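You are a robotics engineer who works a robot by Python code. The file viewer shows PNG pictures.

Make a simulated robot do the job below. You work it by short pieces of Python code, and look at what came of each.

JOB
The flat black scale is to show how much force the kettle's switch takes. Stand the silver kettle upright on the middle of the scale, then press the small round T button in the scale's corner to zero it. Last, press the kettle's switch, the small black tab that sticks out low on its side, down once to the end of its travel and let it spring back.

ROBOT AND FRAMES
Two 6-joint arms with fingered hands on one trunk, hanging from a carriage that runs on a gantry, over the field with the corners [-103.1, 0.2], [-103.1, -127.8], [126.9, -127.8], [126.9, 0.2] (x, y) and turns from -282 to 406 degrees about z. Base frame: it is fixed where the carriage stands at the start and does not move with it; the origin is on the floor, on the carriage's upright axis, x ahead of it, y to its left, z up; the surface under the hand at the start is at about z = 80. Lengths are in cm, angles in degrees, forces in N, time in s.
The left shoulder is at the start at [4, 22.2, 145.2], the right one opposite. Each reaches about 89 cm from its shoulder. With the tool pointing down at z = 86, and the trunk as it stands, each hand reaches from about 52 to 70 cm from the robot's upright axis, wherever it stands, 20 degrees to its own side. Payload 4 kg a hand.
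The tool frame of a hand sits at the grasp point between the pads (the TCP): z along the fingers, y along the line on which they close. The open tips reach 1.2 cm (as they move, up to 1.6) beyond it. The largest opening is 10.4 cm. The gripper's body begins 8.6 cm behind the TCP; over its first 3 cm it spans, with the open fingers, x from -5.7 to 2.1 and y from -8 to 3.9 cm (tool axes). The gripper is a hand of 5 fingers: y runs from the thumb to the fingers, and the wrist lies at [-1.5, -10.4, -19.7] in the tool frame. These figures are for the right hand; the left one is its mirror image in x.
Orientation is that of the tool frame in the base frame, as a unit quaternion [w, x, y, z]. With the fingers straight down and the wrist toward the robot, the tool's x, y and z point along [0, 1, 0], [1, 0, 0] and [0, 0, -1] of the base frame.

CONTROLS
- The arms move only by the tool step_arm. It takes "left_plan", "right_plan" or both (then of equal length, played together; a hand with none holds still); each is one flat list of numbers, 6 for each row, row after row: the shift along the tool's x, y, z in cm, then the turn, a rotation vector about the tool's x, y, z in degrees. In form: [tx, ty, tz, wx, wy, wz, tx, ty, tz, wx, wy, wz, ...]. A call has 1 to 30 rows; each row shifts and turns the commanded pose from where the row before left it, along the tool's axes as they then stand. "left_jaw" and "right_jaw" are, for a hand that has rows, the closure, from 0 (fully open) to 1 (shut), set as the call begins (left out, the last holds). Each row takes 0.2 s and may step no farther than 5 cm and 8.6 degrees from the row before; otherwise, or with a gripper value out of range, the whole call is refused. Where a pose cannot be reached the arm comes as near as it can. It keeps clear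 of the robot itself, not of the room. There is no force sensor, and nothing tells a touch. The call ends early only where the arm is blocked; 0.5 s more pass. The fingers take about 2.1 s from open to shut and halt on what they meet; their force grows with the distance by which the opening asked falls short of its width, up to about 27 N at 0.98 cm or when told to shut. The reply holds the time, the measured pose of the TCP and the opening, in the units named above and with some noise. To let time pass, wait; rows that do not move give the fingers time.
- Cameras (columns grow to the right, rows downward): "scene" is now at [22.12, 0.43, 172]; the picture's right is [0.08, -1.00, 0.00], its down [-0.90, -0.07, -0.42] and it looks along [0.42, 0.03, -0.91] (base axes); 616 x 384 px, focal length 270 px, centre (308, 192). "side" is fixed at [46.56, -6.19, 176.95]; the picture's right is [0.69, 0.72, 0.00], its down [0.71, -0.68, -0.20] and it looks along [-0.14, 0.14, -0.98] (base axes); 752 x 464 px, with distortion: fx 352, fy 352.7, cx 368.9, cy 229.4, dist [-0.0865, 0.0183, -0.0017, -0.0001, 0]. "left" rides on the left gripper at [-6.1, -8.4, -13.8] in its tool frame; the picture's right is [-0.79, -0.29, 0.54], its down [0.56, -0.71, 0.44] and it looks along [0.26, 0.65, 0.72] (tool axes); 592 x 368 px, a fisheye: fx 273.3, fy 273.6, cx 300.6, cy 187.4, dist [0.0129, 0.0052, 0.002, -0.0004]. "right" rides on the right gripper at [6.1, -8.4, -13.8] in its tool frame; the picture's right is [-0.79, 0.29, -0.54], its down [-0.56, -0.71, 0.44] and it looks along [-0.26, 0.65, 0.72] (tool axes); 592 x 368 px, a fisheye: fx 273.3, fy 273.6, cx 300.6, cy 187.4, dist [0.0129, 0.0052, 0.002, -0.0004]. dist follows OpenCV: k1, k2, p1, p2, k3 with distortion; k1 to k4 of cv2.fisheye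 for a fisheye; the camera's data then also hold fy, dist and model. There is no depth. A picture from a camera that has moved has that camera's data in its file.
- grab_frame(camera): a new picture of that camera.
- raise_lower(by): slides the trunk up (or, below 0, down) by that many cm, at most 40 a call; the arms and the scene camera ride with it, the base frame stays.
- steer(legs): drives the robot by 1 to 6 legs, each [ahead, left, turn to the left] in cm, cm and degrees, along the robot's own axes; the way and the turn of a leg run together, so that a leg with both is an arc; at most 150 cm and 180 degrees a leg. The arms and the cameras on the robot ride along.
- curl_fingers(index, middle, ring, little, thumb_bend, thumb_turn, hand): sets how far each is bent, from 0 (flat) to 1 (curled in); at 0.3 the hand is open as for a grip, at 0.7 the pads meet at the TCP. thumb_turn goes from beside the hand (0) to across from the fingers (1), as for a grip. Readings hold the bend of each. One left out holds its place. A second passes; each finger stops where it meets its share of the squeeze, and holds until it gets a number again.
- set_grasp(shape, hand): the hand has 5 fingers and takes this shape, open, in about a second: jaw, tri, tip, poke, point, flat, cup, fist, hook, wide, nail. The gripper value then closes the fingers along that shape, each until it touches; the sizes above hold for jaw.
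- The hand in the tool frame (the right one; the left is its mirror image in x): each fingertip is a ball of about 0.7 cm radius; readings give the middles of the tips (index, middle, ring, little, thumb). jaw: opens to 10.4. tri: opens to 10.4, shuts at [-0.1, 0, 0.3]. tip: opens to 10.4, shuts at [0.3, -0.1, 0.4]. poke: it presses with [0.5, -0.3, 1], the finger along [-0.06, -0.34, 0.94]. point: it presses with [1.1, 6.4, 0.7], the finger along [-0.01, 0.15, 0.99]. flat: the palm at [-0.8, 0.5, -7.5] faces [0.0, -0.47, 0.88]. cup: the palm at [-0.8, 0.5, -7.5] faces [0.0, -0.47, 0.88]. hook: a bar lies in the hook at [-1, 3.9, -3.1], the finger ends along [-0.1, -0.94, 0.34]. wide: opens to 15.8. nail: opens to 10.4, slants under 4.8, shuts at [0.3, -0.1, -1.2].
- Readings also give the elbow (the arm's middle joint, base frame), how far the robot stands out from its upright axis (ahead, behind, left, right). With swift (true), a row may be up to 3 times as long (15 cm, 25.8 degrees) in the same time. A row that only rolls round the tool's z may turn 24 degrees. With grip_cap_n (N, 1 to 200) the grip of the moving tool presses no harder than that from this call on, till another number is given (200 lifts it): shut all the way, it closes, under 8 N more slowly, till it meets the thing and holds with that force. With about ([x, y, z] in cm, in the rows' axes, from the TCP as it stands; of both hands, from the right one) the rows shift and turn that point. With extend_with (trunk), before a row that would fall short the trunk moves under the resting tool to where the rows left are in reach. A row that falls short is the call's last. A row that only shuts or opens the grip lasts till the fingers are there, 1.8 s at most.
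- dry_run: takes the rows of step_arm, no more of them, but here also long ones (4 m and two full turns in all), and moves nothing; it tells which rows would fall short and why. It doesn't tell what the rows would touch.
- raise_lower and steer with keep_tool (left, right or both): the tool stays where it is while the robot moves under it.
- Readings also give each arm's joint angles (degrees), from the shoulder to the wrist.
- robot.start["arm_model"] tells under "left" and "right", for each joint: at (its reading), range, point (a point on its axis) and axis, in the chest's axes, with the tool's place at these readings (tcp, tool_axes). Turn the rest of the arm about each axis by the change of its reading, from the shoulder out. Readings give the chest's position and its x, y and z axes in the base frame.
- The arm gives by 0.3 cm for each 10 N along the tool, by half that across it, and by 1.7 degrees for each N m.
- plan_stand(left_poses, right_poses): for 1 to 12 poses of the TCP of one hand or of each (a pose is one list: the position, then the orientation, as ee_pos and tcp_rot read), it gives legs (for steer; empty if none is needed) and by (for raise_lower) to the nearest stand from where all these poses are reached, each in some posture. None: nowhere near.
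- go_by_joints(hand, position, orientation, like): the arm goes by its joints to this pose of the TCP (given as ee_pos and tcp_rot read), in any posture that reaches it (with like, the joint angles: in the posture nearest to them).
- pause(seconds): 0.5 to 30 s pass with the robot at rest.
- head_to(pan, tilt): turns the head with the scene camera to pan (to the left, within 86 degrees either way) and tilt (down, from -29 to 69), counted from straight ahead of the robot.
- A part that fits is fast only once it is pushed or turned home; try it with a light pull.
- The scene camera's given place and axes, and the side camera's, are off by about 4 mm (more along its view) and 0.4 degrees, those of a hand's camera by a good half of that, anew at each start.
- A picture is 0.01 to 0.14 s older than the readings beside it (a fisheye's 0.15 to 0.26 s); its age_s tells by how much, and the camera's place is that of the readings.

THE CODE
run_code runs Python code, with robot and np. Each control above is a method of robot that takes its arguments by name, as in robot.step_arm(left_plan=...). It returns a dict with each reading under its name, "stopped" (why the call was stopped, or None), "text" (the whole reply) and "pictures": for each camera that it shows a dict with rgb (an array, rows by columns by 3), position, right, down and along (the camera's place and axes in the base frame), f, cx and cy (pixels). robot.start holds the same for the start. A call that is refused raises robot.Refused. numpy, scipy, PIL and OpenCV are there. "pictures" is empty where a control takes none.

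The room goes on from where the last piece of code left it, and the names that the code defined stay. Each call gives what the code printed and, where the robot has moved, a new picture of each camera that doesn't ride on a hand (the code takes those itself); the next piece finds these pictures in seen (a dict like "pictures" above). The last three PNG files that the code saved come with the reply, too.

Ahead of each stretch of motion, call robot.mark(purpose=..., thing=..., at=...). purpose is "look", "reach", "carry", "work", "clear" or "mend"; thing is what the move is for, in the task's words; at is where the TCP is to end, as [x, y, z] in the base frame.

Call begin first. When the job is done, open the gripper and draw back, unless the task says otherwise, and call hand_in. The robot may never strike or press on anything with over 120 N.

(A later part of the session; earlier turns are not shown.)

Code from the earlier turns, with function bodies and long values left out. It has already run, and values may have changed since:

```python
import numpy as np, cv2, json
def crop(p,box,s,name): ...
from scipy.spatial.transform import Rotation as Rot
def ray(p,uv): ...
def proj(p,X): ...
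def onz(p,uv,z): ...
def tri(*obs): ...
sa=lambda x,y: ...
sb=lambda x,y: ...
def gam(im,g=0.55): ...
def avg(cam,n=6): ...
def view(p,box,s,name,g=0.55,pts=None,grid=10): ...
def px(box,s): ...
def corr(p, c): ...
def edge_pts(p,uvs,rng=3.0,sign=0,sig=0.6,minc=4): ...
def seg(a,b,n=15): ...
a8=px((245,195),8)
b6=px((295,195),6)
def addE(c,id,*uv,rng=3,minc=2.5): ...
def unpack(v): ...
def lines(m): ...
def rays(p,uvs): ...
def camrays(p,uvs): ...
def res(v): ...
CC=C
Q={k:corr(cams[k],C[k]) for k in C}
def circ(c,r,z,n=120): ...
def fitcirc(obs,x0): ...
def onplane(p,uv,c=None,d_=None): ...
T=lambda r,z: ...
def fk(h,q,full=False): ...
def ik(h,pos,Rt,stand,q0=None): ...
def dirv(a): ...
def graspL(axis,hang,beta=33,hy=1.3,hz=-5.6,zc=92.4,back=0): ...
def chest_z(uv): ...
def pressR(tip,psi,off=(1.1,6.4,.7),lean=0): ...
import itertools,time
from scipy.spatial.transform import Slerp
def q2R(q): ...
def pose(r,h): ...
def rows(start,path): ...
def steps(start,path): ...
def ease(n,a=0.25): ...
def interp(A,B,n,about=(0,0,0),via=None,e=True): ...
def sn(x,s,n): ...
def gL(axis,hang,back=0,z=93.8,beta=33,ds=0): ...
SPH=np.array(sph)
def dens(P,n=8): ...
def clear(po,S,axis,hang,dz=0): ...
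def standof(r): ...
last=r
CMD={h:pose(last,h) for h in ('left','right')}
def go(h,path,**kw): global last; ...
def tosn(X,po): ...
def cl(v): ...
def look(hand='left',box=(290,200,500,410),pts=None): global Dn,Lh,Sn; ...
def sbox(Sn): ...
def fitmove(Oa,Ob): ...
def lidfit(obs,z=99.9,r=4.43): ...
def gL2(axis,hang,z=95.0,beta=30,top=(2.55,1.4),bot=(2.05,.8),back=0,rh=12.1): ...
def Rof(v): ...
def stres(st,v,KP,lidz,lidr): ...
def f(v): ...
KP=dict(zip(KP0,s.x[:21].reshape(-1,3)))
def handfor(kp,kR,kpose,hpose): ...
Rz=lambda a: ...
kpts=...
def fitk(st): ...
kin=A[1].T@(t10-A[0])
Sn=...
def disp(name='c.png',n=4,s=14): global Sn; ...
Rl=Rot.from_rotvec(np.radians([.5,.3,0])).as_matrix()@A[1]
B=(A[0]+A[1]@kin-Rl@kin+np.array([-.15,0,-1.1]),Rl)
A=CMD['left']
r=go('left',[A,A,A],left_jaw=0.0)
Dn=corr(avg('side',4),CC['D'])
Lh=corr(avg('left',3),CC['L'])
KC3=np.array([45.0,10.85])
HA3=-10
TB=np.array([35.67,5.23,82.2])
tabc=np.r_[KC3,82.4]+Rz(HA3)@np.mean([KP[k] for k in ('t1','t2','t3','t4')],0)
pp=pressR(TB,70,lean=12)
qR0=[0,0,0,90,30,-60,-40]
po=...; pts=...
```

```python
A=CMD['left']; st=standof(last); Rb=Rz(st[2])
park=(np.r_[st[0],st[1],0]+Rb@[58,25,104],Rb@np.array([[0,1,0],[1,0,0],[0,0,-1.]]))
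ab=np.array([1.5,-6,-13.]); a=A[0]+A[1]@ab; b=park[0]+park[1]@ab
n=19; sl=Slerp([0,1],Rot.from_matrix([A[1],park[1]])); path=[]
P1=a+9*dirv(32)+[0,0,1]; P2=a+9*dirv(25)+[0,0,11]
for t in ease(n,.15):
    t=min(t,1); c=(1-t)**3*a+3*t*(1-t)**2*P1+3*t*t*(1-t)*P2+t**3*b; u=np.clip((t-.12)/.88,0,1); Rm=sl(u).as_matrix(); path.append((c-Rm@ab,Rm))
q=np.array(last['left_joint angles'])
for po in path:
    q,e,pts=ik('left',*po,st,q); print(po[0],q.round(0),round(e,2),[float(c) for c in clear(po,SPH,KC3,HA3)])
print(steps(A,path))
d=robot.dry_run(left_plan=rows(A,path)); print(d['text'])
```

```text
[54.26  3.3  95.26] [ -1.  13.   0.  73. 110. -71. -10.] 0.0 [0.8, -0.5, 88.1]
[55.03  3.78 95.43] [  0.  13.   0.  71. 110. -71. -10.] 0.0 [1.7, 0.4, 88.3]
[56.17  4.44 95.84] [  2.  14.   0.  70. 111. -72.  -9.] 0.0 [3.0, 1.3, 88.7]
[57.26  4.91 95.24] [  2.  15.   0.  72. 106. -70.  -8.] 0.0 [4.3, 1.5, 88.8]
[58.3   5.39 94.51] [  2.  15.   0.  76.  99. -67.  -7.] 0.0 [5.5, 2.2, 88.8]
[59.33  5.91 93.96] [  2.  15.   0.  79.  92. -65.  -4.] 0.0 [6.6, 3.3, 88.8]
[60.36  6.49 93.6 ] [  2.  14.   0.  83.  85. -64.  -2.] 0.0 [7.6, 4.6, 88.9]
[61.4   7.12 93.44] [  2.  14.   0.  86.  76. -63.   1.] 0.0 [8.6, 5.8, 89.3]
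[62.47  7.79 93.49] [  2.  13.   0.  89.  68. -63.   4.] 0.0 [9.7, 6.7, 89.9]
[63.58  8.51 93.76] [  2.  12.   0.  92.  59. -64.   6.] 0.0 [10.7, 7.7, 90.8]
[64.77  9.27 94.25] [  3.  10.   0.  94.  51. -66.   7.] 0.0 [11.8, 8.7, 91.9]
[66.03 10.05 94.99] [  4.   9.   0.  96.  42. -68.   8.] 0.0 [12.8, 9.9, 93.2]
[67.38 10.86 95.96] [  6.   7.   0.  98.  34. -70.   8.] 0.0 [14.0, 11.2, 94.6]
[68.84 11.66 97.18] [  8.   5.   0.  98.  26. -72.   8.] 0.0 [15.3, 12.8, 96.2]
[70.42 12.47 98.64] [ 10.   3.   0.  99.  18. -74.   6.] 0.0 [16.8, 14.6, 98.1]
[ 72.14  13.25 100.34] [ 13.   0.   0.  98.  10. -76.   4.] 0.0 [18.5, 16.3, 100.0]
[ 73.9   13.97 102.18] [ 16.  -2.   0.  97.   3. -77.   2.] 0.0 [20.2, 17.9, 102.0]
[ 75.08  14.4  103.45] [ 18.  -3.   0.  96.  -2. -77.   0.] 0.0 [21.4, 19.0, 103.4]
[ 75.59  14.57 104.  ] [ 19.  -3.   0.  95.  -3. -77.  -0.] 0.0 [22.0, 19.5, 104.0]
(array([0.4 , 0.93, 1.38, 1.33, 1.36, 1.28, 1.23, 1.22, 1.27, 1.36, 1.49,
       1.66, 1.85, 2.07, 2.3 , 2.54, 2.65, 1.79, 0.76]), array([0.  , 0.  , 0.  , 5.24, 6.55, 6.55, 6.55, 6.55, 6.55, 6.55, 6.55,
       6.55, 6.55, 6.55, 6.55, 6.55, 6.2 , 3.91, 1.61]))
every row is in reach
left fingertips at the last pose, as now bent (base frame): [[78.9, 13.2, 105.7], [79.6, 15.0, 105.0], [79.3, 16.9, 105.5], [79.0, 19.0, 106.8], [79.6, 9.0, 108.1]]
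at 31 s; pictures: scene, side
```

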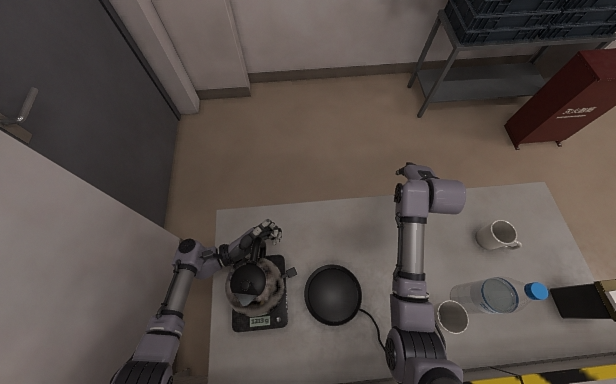

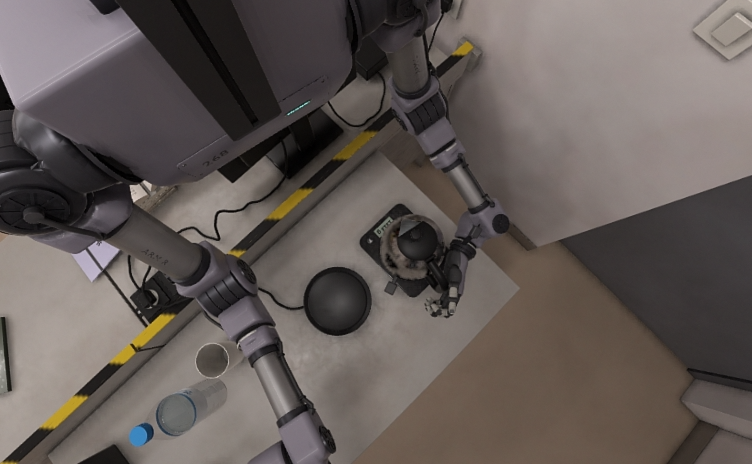

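```python
robot.mark(purpose='clear',thing='silver kettle',at=[float(v) for v in park[0].round(1)])
r=go('left',path)
disp('a.png')
Dn=corr(avg('side',4),CC['D']); D13,S13=Dn,Sn
pts=kpts(np.r_[KC3,82.4],Rz(HA3))
view(Dn,(355,195,475,315),9,'b.png',g=0.45,pts=pts)
# leg for an arc from the present stand to (0,-0.5,32)
st=standof(last); print(st)
dxy=Rz(st[2]).T@np.array([0-st[0],-.8-st[1],0]); th=np.radians(32-st[2])
V=np.array([[np.sin(th),-(1-np.cos(th))],[1-np.cos(th),np.sin(th)]])/th
print(dxy,np.linalg.solve(V,dxy[:2]),np.degrees(th))
```

```text
stopped None t 36.4 pos [ 75.79  14.72 103.87] err [ 0.2   0.15 -0.13] rot err(base) [-0.18 -0.15 -0.24] q [19.7, -2.9, 0.0, 94.2, -2.6, -76.8, -0.4] chest z 145.12
(14.1, -0.01, np.float64(-9.99171588731307), 145.12)
[-13.75  -3.22   0.  ] [-14.31   1.96] 41.99171588731307
at 36 s; pictures: scene, side, a.png, b.png
```

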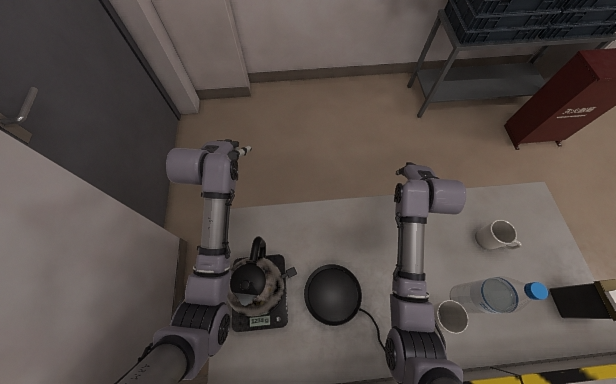

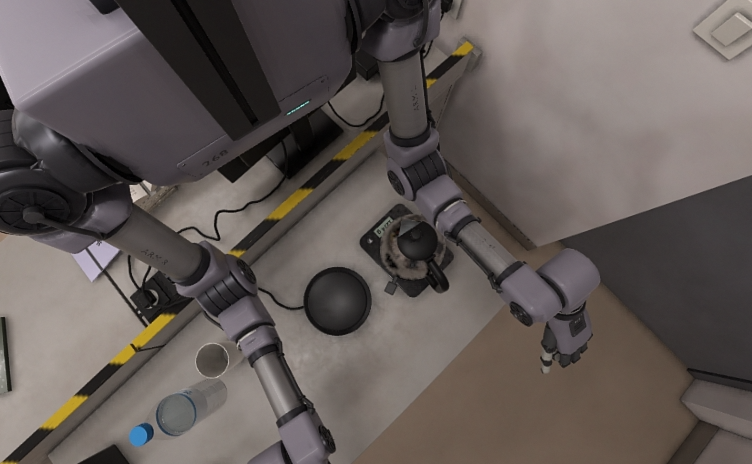

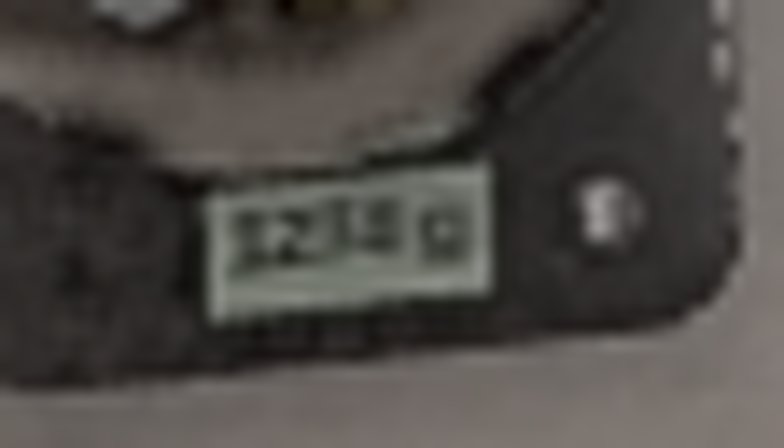

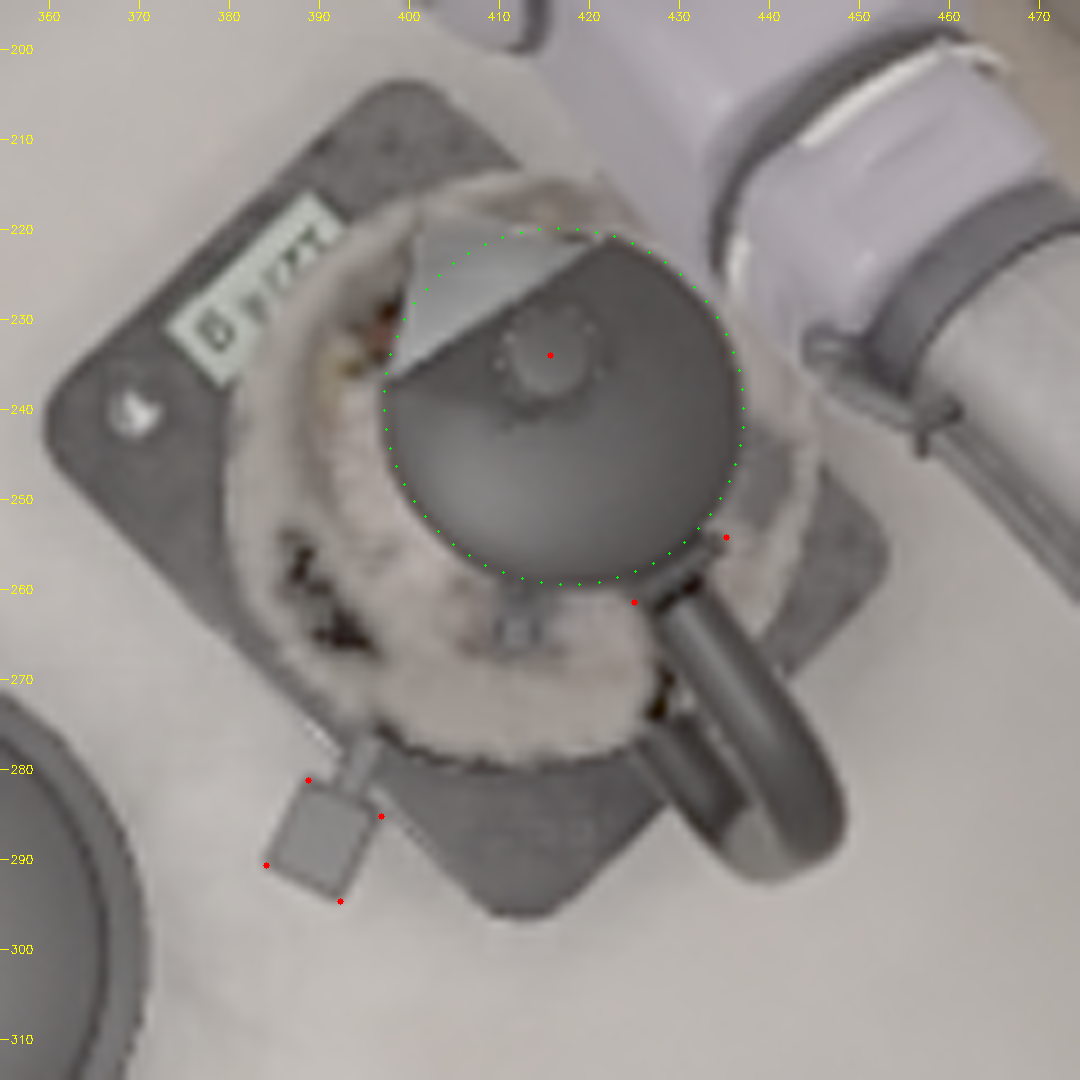

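```python
robot.mark(purpose='reach',thing='T button',at=[float(v) for v in pressR(TB+[0,0,1],70,lean=12)[0].round(1)])
r=robot.raise_lower(by=10); print(r['stopped'],r['chest position'])
r=robot.steer(legs=[[-7.05,-0.75,21],[-6.55,2.55,21]]); print(r['stopped'],r['robot x, y, heading'],r['chest position'])
r=robot.set_grasp(shape='point',hand='right'); last=r; print(r['text'])
CMD={h:pose(last,h) for h in ('left','right')}
Rh=corr(avg('right',4),CC['R']); view(Rh,(0,0,592,368),2,'a.png',grid=50,g=0.6)
```

```text
None [13.98, 0.06, 155.06]
None [0.34, -1.11, 32.2] [-0.12, -1.09, 155.22]
time: 42.6
left_ee_pos: [35.88, 51.4, 113.93]
left_tcp_rot: [0.002, 0.485, 0.875, 0.001]
left_opening: 4.0
left_shape: hook
left_bend: [0.59, 0.53, 0.58, 0.68, 0.34, 0.13]
left_fingertips: [[-0.91, 3.19, -1.71], [0.95, 3.74, -1.0], [2.91, 3.1, -1.44], [4.78, 2.21, -3.01], [-4.87, 4.85, -4.15]]
left_joint angles: [19.7, -2.9, 0.0, 94.3, -2.7, -76.9, -0.4]
left_elbow: [4.66, 25.81, 123.72]
right_ee_pos: [62.21, 8.35, 109.96]
right_tcp_rot: [0.0, 0.483, 0.875, 0.0]
right_opening: 0.0
right_shape: point
right_bend: [0.26, 0.96, 0.97, 0.95, 0.94, 0.83]
right_fingertips: [[1.15, 6.72, -0.19], [-1.06, -0.85, -5.18], [-2.57, -1.02, -5.83], [-4.23, -1.11, -5.99], [1.91, 3.37, -2.76]]
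right_joint angles: [16.8, -3.0, 0.0, 90.9, -3.0, -70.7, 0.0]
right_elbow: [25.09, -9.23, 123.17]
trunk travel left (down, up): [-72.5, 7.5]
robot x, y, heading: [0.32, -1.11, 32.2]
stands out: [66.1, 9.4, 31.5, 31.3]
chest position: [-0.14, -1.1, 155.22]
chest axes: [[0.846, 0.5332, 0.0], [-0.5332, 0.846, 0.0], [0.0, 0.0, 1.0]]
head pan, tilt: [4.6, 64.9]
at 43 s; pictures: scene, side, a.png
```

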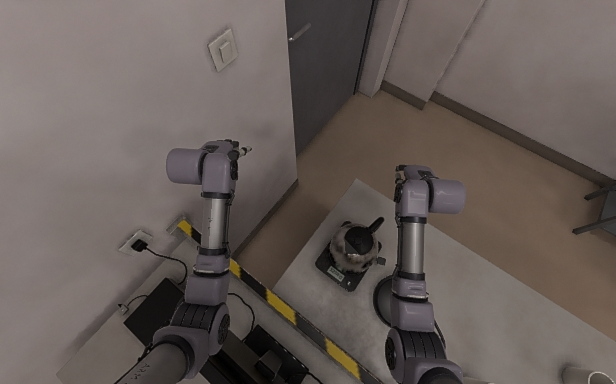

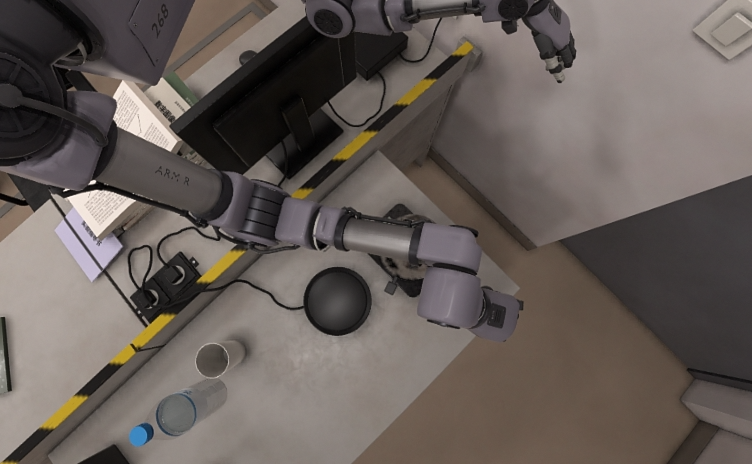

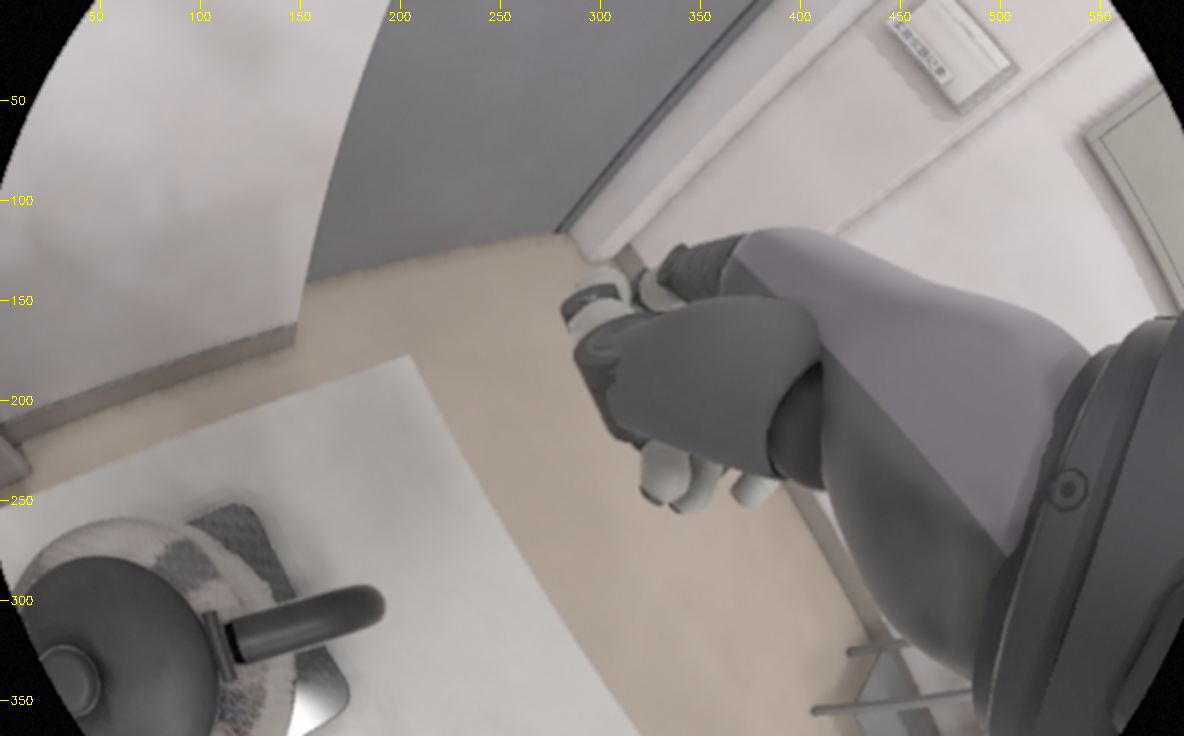

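```python
def chain(pts,rad,n=4): return [(*(np.array(a)*(1-k)+np.array(b)*k),rad) for a,b in zip(pts[:-1],pts[1:]) for k in np.linspace(0,1,n)]
sp=chain([(1.1,3.2,-7.9),(1.1,6.4,-4.5),(1.15,6.5,-.1)],.85)
for x in (-1.05,-3,-5): sp+=chain([(x,3.2,-7.7),(x,3.1,-2.6),(x,.4,-2.6)],1.0)
sp+=chain([(1.2,-3.5,-9.5),(1.6,-1.5,-4),(1.9,3.4,-2.7)],1.2)
for x in (.7,-2,-4.6):
    for s in (-6,-3,0,2): sp.append((*sn(x,s,-1.5),1.5))
sp+=[(-1.5,-10.4,-19.7,6),(-1.5,-7,-15,4),(6.1,-8.4,-13.8,2.5)]
SPR=np.array(sp)
TIP=np.array([1.15,6.45,-.05])
def pR(c,psi=70,lean=12): return pressR(c,psi,off=TIP,lean=lean)   # c = middle of the fingertip ball
xt=dirv(160); yt=dirv(70)
A=CMD['right']; view1=pR(TB+[0,0,7.5]-2.5*xt-3.5*yt)
path=interp(A,view1,16,about=TIP,via=(47,-9,107))
q=np.array(last['right_joint angles']); st=standof(last)
more=[pR(TB+[0,0,2.5]),pR(TB+[0,0,.1]),pR(TB+[0,0,3]),pR([38,-2,89]),pR(tabc+[0,-1,5]),pR(tabc+[0,0,-1])]
for po in path+more:
    q,e,pts=ik('right',*po,st,q); print(po[0]+po[1]@TIP,q.round(0),round(e,2),[float(c) for c in clear(po,SPR,KC3,HA3,-.1)],pts[3].round(0))
print(steps(A,path))
print(robot.dry_run(right_plan=rows(A,path+more))['text'])
```

```text
[ 66.49  12.15 109.92] [ 16.  -2.   0.  92.  -2. -71.  -1.] 0.0 [16.2, 14.6, 109.1] [ 25. -10. 123.]
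[ 65.14  10.73 109.69] [ 13.  -1.   0.  96.  -0. -73.  -2.] 0.0 [15.5, 13.9, 108.9] [ 24. -12. 122.]
[ 63.04   8.62 109.24] [  9.   1.   0. 101.   3. -74.  -4.] 0.0 [14.7, 12.2, 108.4] [ 22. -14. 122.]
[ 60.25   6.04 108.49] [  3.   4.   0. 107.   7. -76.  -5.] 0.0 [13.5, 10.6, 107.7] [ 21. -17. 121.]
[ 57.36   3.65 107.5 ] [ -3.   7.   0. 112.  11. -76.  -7.] 0.0 [11.6, 9.6, 106.7] [ 19. -21. 121.]
[ 54.6    1.67 106.33] [ -8.  10.   0. 116.  14. -75.  -9.] 0.0 [10.1, 9.5, 105.5] [ 17. -24. 121.]
[ 51.97   0.11 104.97] [-13.  12.   0. 118.  17. -73. -11.] 0.0 [8.9, 9.8, 104.2] [ 15. -26. 122.]
[ 49.47  -1.04 103.43] [-17.  13.   0. 119.  18. -71. -13.] 0.0 [7.9, 10.4, 102.6] [ 13. -28. 122.]
[ 47.1   -1.77 101.7 ] [-20.  12.   0. 119.  19. -69. -17.] 0.0 [7.0, 10.8, 100.9] [ 12. -29. 123.]
[44.85 -2.09 99.78] [-22.  11.   0. 118.  20. -68. -21.] 0.0 [6.4, 11.3, 99.0] [ 10. -29. 123.]
[42.73 -2.   97.68] [-23.   9.   0. 116.  20. -67. -27.] 0.0 [5.7, 12.0, 96.9] [  9. -28. 123.]
[40.74 -1.49 95.39] [-23.   6.   0. 113.  19. -65. -32.] 0.0 [5.1, 12.3, 94.6] [  8. -27. 123.]
[39.02 -0.65 93.11] [-23.   3.   0. 109.  18. -64. -37.] 0.0 [4.6, 12.7, 92.3] [  7. -25. 122.]
[37.83  0.18 91.34] [-22.   1.   0. 106.  17. -63. -41.] 0.0 [4.2, 13.2, 90.5] [  7. -24. 122.]
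[37.11  0.81 90.19] [-21.  -1.   0. 103.  16. -62. -43.] 0.0 [3.9, 12.7, 89.4] [  7. -23. 122.]
[36.82  1.09 89.7 ] [-21.  -1.   0. 102.  16. -62. -44.] 0.0 [3.8, 12.6, 88.9] [  7. -22. 122.]
[35.67  5.23 84.7 ] [-16.  -7.   0.  88.  11. -54. -46.] 0.0 [1.4, 11.1, 83.9] [  7. -18. 122.]
[35.67  5.23 82.3 ] [-14.  -7.   0.  82.  13. -49. -47.] 0.0 [1.1, 12.1, 81.5] [  8. -17. 121.]
[35.67  5.23 85.2 ] [-16.  -7.   0.  90.  11. -55. -46.] 0.0 [1.5, 10.9, 84.4] [  7. -18. 122.]
[38. -2. 89.] [-22.   5.   0. 101.  21. -60. -43.] 0.0 [5.5, 14.7, 88.2] [  8. -25. 122.]
[48.81 -0.76 88.85] [ -6.  11.   0.  86.  28. -62. -44.] 0.0 [3.3, 9.1, 88.0] [ 18. -23. 121.]
[48.81  0.24 82.85] [  0.   8.   0.  70.  29. -52. -51.] 0.0 [1.8, 7.5, 82.0] [ 20. -20. 121.]
(array([0.84, 1.99, 3.01, 3.84, 3.8 , 3.46, 3.17, 2.94, 2.77, 2.68, 2.68,
       2.77, 2.71, 2.11, 1.39, 0.59]), array([0.56, 1.36, 2.16, 2.95, 3.19, 3.19, 3.19, 3.19, 3.19, 3.19, 3.19,
       3.19, 2.95, 2.16, 1.36, 0.56]))
every row is in reach
right fingertips at the last pose, as now bent (base frame): [[48.7, 0.5, 83.0], [48.7, -6.1, 89.4], [50.1, -6.8, 90.1], [51.6, -7.4, 90.3], [47.1, -1.7, 86.2]]
at 43 s; pictures: scene, side
```

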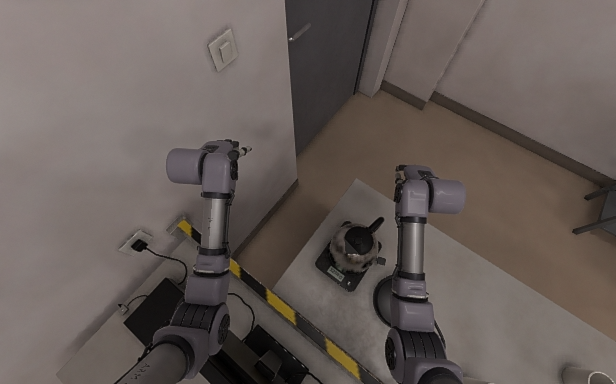

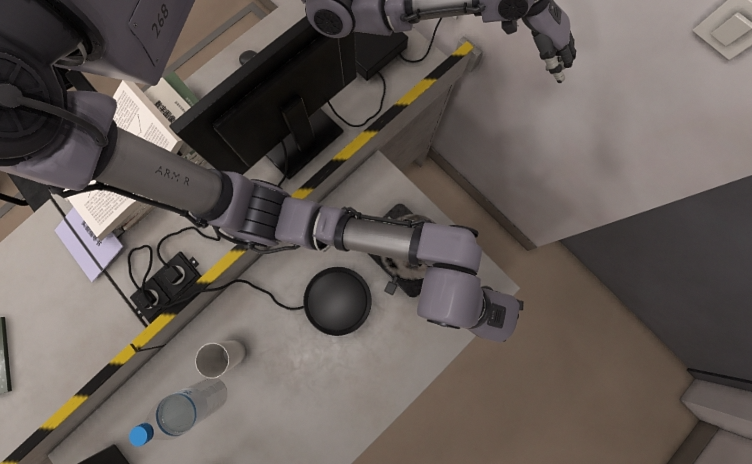

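```python
for psi,lean in ((70,12),(70,8),(64,8),(60,6)):
    po=pR(TB+[0,0,.1],psi,lean); q,e,pts=ik('right',*po,st,qR0); print(psi,lean,clear(po,SPR,KC3,HA3,-.1),q.round(0))
view1=pR(TB+[0,0,7.5]-2.5*xt-3.5*yt,68,9)
path=interp(A,view1,16,about=TIP,via=(47,-9,107))
r=go('right',path); print(r['right_fingertips'])
Rh=corr(avg('right',6),CC['R']); Dn=corr(avg('side',3),CC['D']); R14,D14,r14_=Rh,Dn,last
scl=[[44.3+a*10.95,10.83+b*8.43,81.94] for a,b in ((1,1),(1,-1),(-1,-1),(-1,1),(1,1))]
SCL=dens(np.array(scl),30); DSP=np.array([[37.02,13.92,81.94],[37,7.74,81.94],[34.4,7.8,81.94],[34.44,13.97,81.94]])
view(Rh,(0,0,592,368),2,'a.png',grid=50,g=0.6,pts=[((255,0,0),TB),((0,255,0),SCL),((255,0,0),DSP)])
view(Rh,(170,90,330,250),6,'b.png',g=0.55)
```

```text
70 12 (np.float64(1.1), np.float64(12.1), np.float64(81.5)) [-14.  -7.   0.  82.  13. -49. -47.]
70 8 (np.float64(1.6), np.float64(12.6), np.float64(81.5)) [-15.  -5.   0.  82.  19. -46. -51.]
64 8 (np.float64(1.6), np.float64(13.2), np.float64(81.5)) [-17.  -7.   0.  83.  15. -42. -44.]
60 6 (np.float64(1.7), np.float64(13.8), np.float64(81.5)) [-18.  -7.   0.  82.  14. -38. -41.]
stopped None t 46.3 pos [35.47 -5.18 90.68] err [-0.03  0.08  0.02] rot err(base) [ 0.27  0.18 -0.1 ] q [-22.9, -0.5, 0.0, 102.5, 18.8, -57.7, -43.0] chest z 155.22
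[[1.12, 6.31, 0.07], [-1.01, -0.65, -5.67], [-2.61, -0.91, -6.26], [-4.18, -1.13, -6.77], [1.83, 3.07, -2.64]]
at 46 s; pictures: scene, side, a.png, b.png
```

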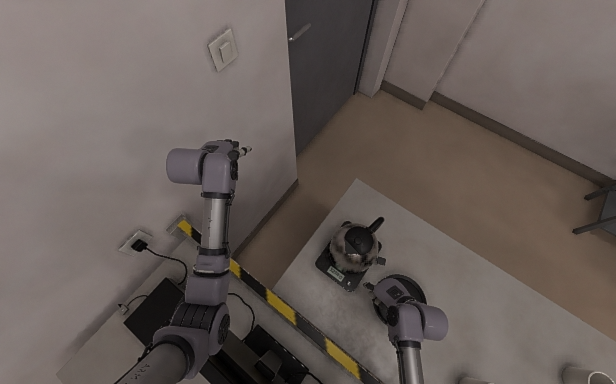

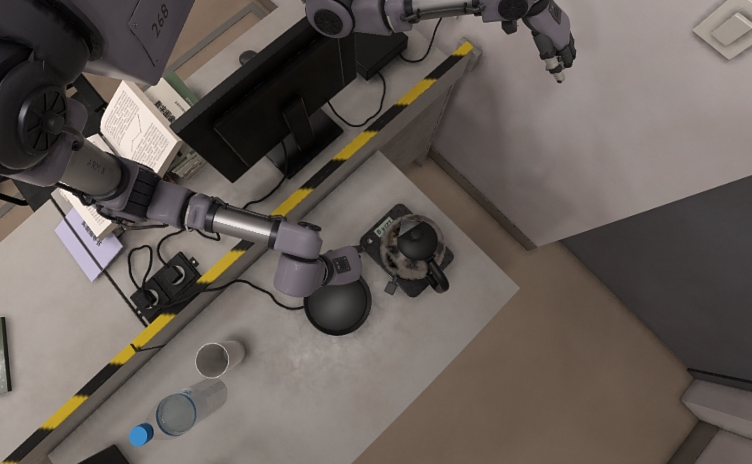

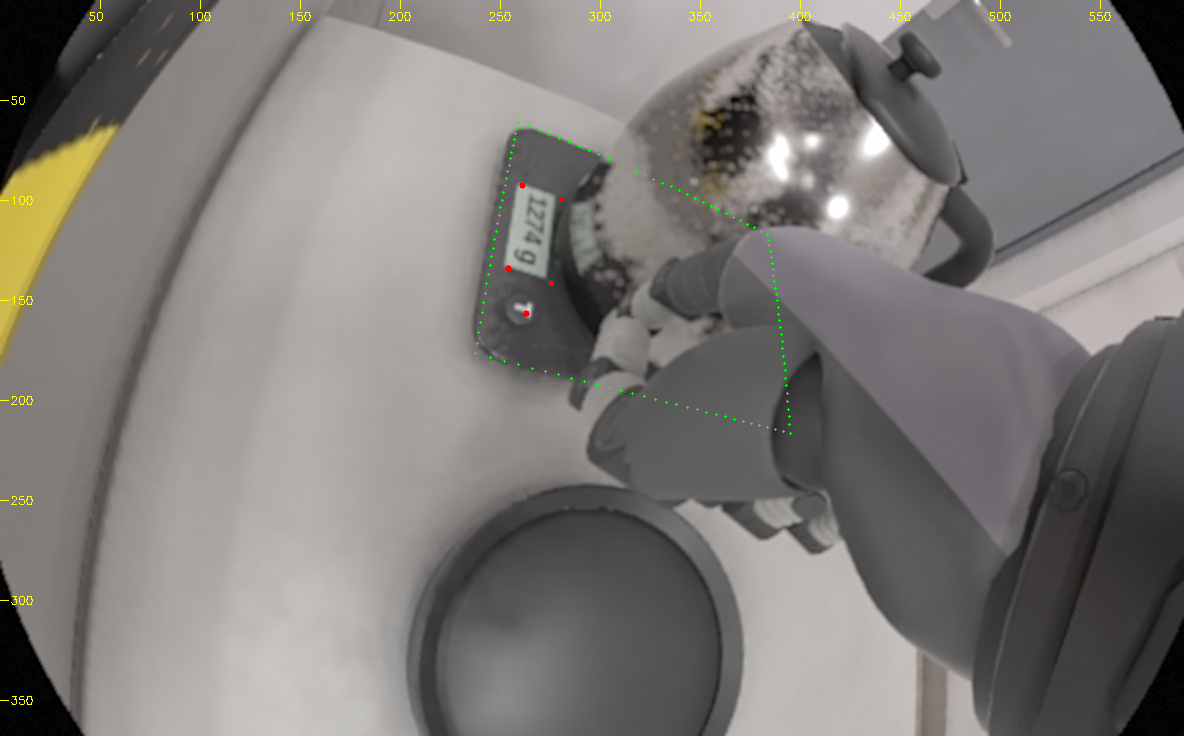

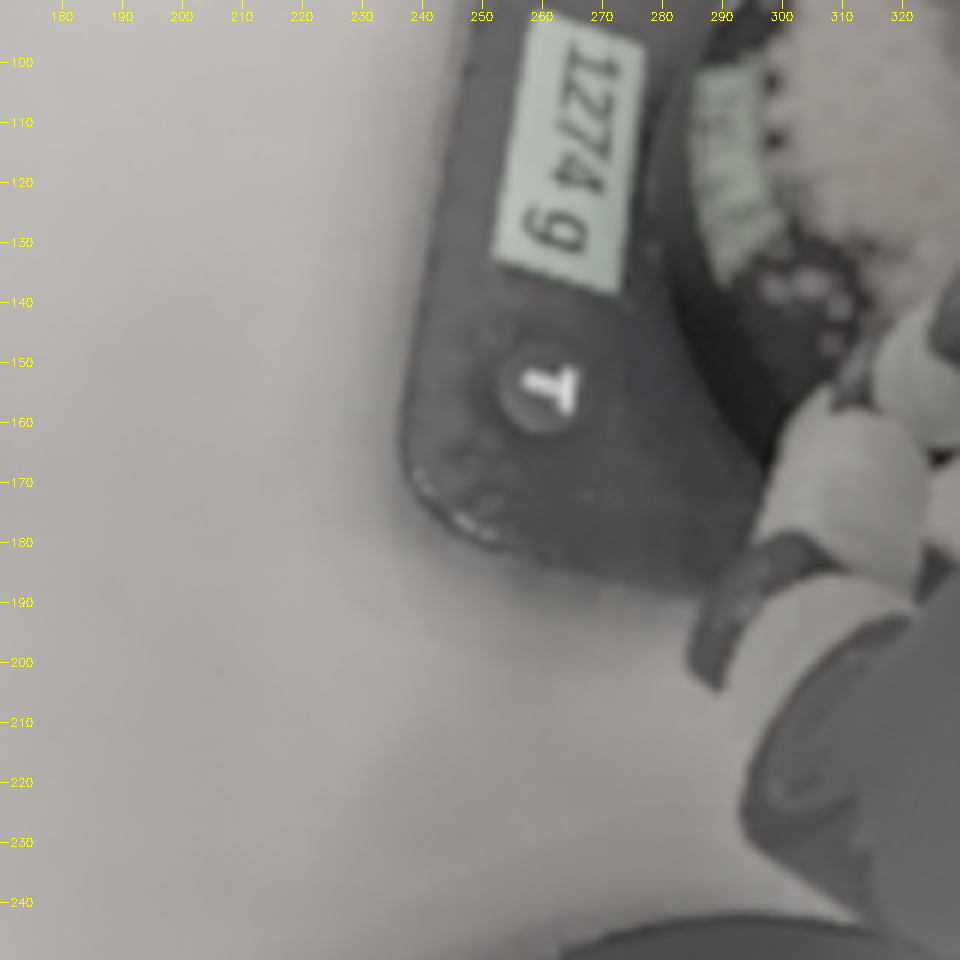

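```python
r6=px((170,90),6)
uvT=r6(543,386)
print(tri((R14,uvT),(Q['D'],b6(448,274))), tri((R14,uvT),(Q['D'],b6(448,274)),(Q['S'],a8(402,589))))
for z in (82,82.3,82.6): print(onz(R14,uvT,z))
for nm,p,pd_ in (('TL',(645,47),(605,165)),('TR',(619,294),(508,258)),('BR',(492,258),(470,217)),('BL',(533,8),(567,126))):
    print(nm,tri((R14,r6(*p)),(Q['D'],b6(*pd_))),onz(R14,r6(*p),81.94))
print('dia',np.linalg.norm(onz(R14,r6(497,385),82.2)-onz(R14,r6(590,390),82.2)))
po=pose(last,'right'); W=np.array(last['right_fingertips'])@po[1].T+po[0]; print(W[0])
Sn=corr(avg('scene',4),CC['S'])
view(D14,(335,225,405,300),12,'a.png',g=0.5,pts=[((255,0,0),W[[0,4]]),((0,255,0),TB)])
view(Sn,(325,255,405,315),12,'b.png',g=0.5,pts=[((255,0,0),W[[0,4]]),((0,255,0),TB)])
```

```text
(array([35.5 ,  5.35, 82.06]), [0.2, 0.2]) (array([35.55,  5.31, 82.16]), [0.26, 0.14, 0.13])
[35.39  5.54 82.  ]
[35.29  5.36 82.3 ]
[35.19  5.18 82.6 ]
TL (array([36.81, 14.12, 81.74]), [0.19, 0.19]) [36.59 14.07 81.94]
TR (array([36.83,  7.87, 81.82]), [0.2, 0.2]) [36.64  7.95 81.94]
BR (array([34.29,  7.91, 81.73]), [0.14, 0.14]) [34.13  7.86 81.94]
BL (array([34.29, 14.13, 81.71]), [0.16, 0.16]) [34.1  14.02 81.94]
dia 1.7575417490331549
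[36.77  1.01 89.65]
at 46 s; pictures: a.png, b.png
```

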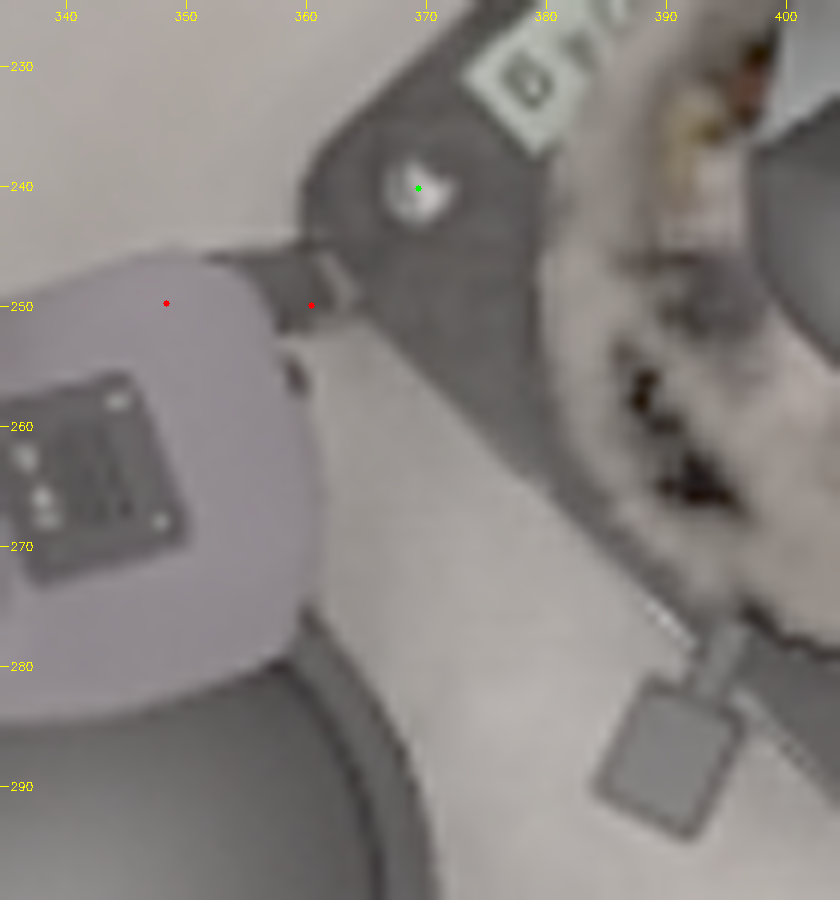

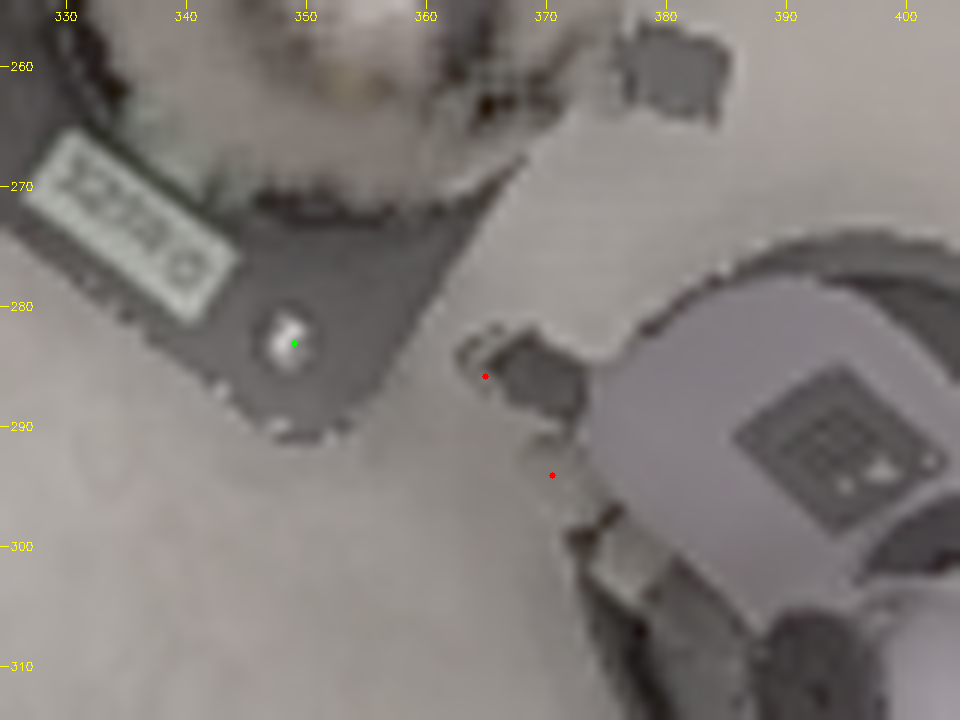

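```python
TIP=np.array([1.12,6.31,.07]); TB=np.array([35.47,5.35,82.05])
A=CMD['right']; hov=pR(TB+[0,0,.7+1.0],68,9)
path=interp(A,hov,7,about=TIP,via=TB+[-.1,-.5,5.5])
print([float(clear(po,SPR,KC3,HA3,-.1)[0]) for po in path])
r=go('right',path)
def tipw(r): po=pose(r,'right'); return po[0]+po[1]@np.array(r['right_fingertips'][0])
print('tip',tipw(r))
Rh=corr(avg('right',6),CC['R']); Sn=corr(avg('scene',4),CC['S']); Dn=corr(avg('side',3),CC['D']); R15,r15_=Rh,last
pts=[((255,0,0),tipw(r)),((0,255,0),TB)]
view(Rh,(210,50,390,230),5,'a.png',g=0.55,pts=pts)
view(Sn,(320,255,385,310),14,'b.png',g=0.5,pts=pts)
view(Dn,(340,210,405,275),12,'c.png',g=0.5,pts=pts)
```

```text
[3.6, 3.0, 2.5, 2.2, 1.9, 1.6, 1.5]
stopped None t 48.1 pos [34.28 -0.57 84.84] err [0.1  0.27 0.03] rot err(base) [ 0.27  0.18 -0.1 ] q [-16.9, -6.8, 0.0, 86.5, 14.7, -48.2, -46.7] chest z 155.22
tip [35.58  5.62 83.81]
at 48 s; pictures: scene, side, a.png, b.png, c.png
```

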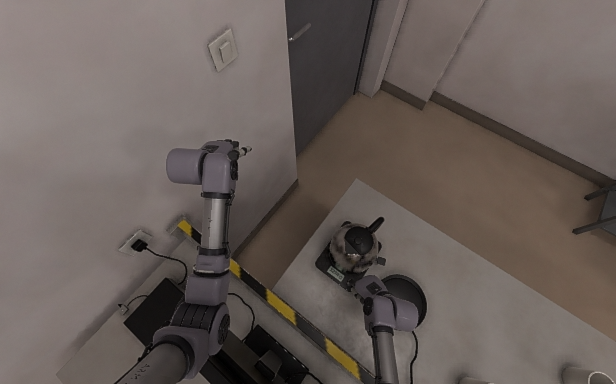

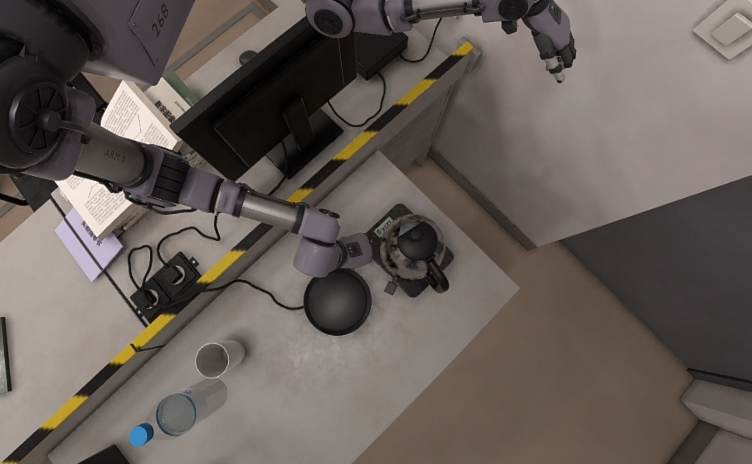

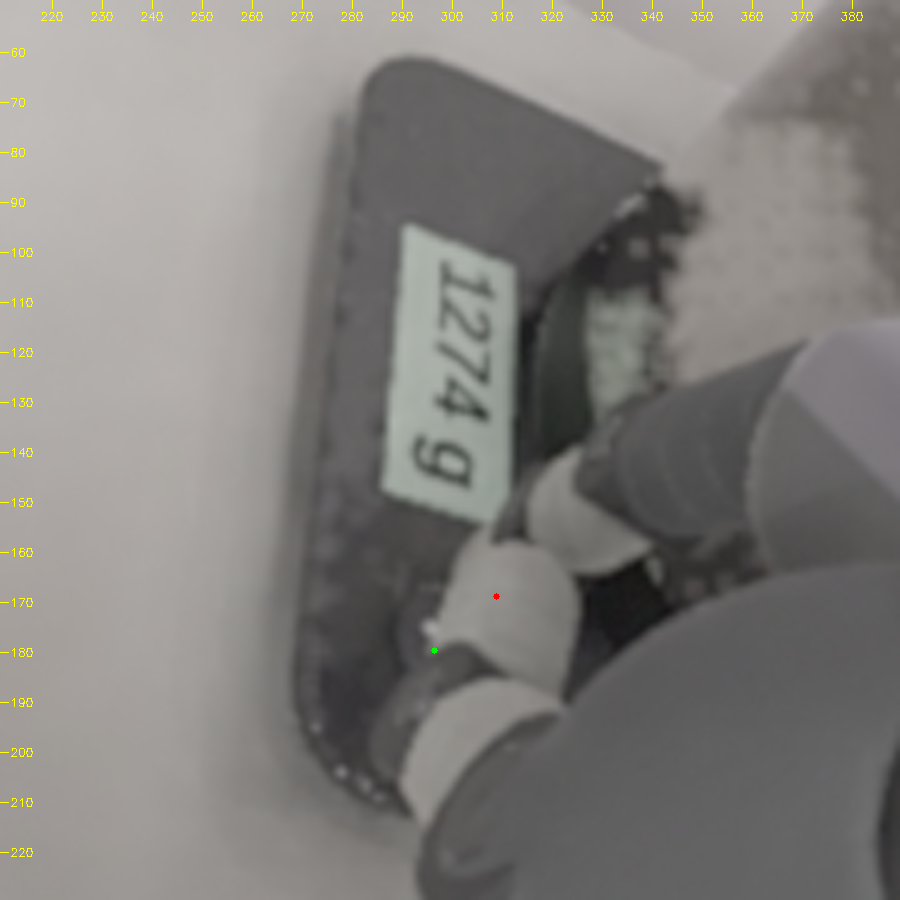

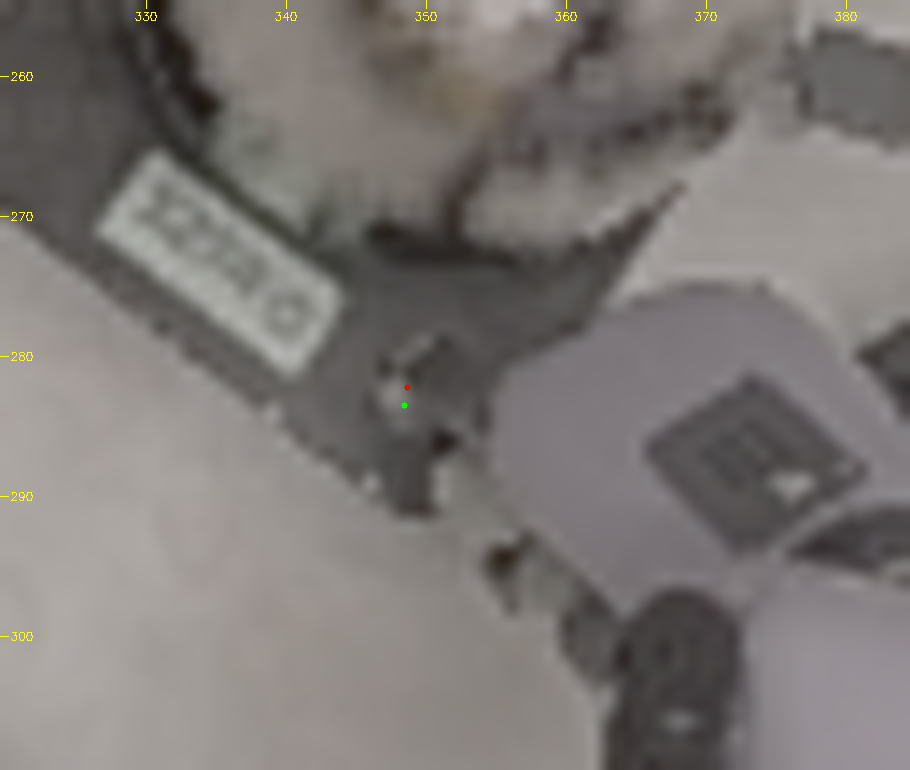

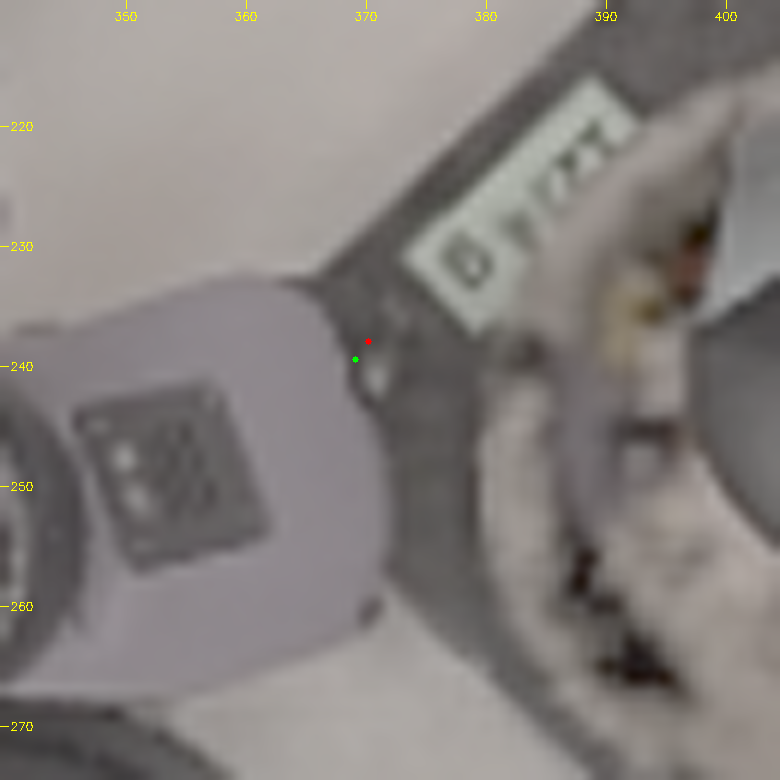

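```python
r5b=px((210,50),5)
for nm,p15,p14 in (('BL',(404,223),(533,8)),('TL',(515,265),(645,47)),('BR',(383,491),(492,258))):
    print(nm,onz(R15,r5b(*p15),81.75),onz(R14,r6(*p14),81.75),tri((R15,r5b(*p15)),(R14,r6(*p14))))
print(onz(R14,uvT,82.05),onz(R15,r5b(445,633),82.05))
po=pose(r15_,'right'); print((R15['position']-po[0])@po[1], (R14['position']-pose(r14_,'right')[0])@pose(r14_,'right')[1])
```

```text
BL [34.46 14.43 81.75] [34.15 14.2  81.75] (array([33.65, 12.55, 83.55]), [0.05, 0.05])
TL [37.   14.5  81.75] [36.66 14.25 81.75] (array([36.07, 12.83, 83.31]), [0.06, 0.06])
BR [34.48  8.22 81.75] [34.18  7.99 81.75] (array([33.84,  7.19, 83.08]), [0.11, 0.11])
[35.37  5.51 82.05] [35.66  5.71 82.05]
[  6.22  -8.5  -14.01] [  6.08  -8.53 -14.01]
at 48 s; pictures: none, as the robot has not moved
```

```python
robot.mark(purpose='work',thing='T button',at=[float(v) for v in (hov[0]+[0,0,-1.5]).round(1)])
o=np.array([.05,.08,0])
path=[(hov[0]+o+[0,0,dz],hov[1]) for dz in (-.55,-1.0,-1.3,-1.5,-1.5,-1.5,-1.0,-.2,.7)]
r=go('right',path)
Rh=corr(avg('right',3),CC['R'])
view(Rh,(210,50,390,230),5,'a.png',g=0.55)
```

```text
stopped None t 50.3 pos [34.16 -0.72 85.6 ] err [-0.07  0.04  0.09] rot err(base) [ 0.25  0.06 -0.09] q [-17.5, -7.0, 0.0, 88.4, 14.2, -49.4, -46.4] chest z 155.22
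at 50 s; pictures: scene, side, a.png
```

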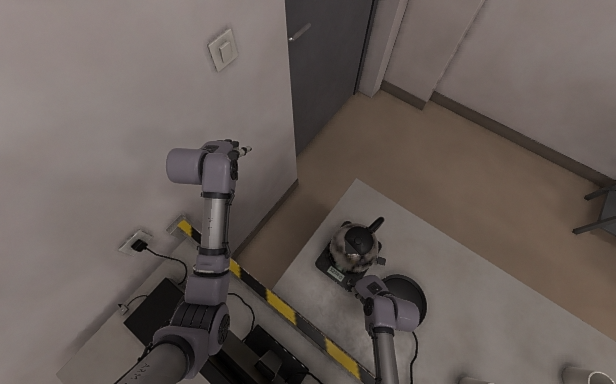

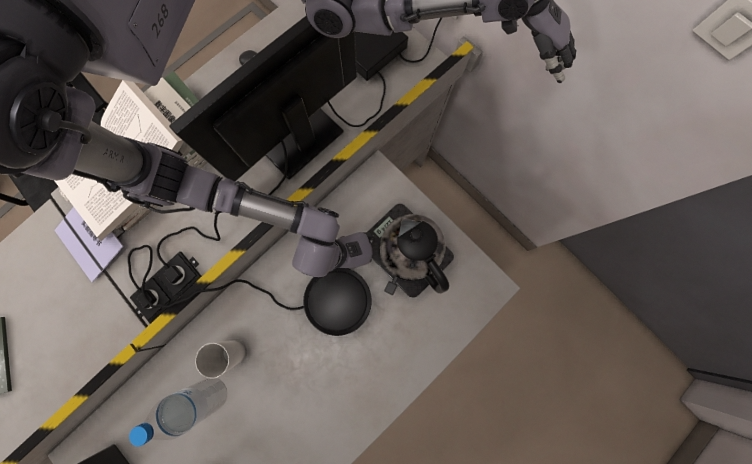

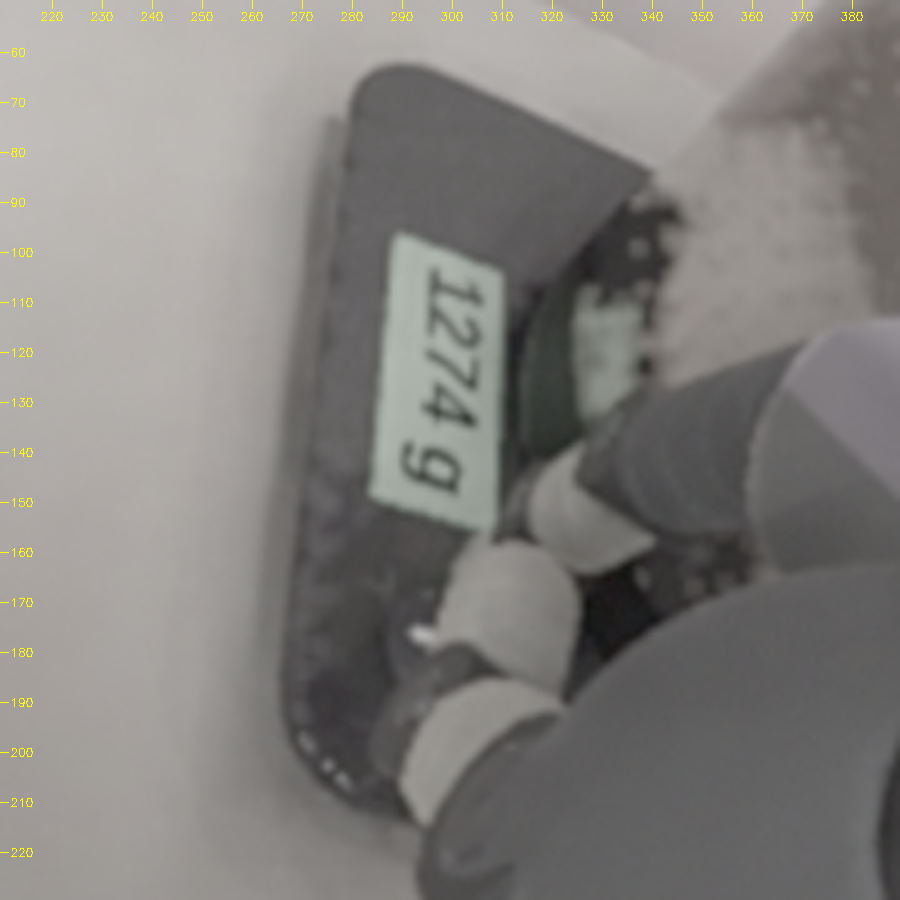

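```python
r=robot.pause(seconds=1.0); print(r['time'],tipw(r))
Rh=corr(avg('right',3),CC['R'])
view(Rh,(210,50,390,230),5,'a.png',g=0.55)
```

```text
51.3 [35.49  5.39 84.64]
at 51 s; pictures: scene, side, a.png
```

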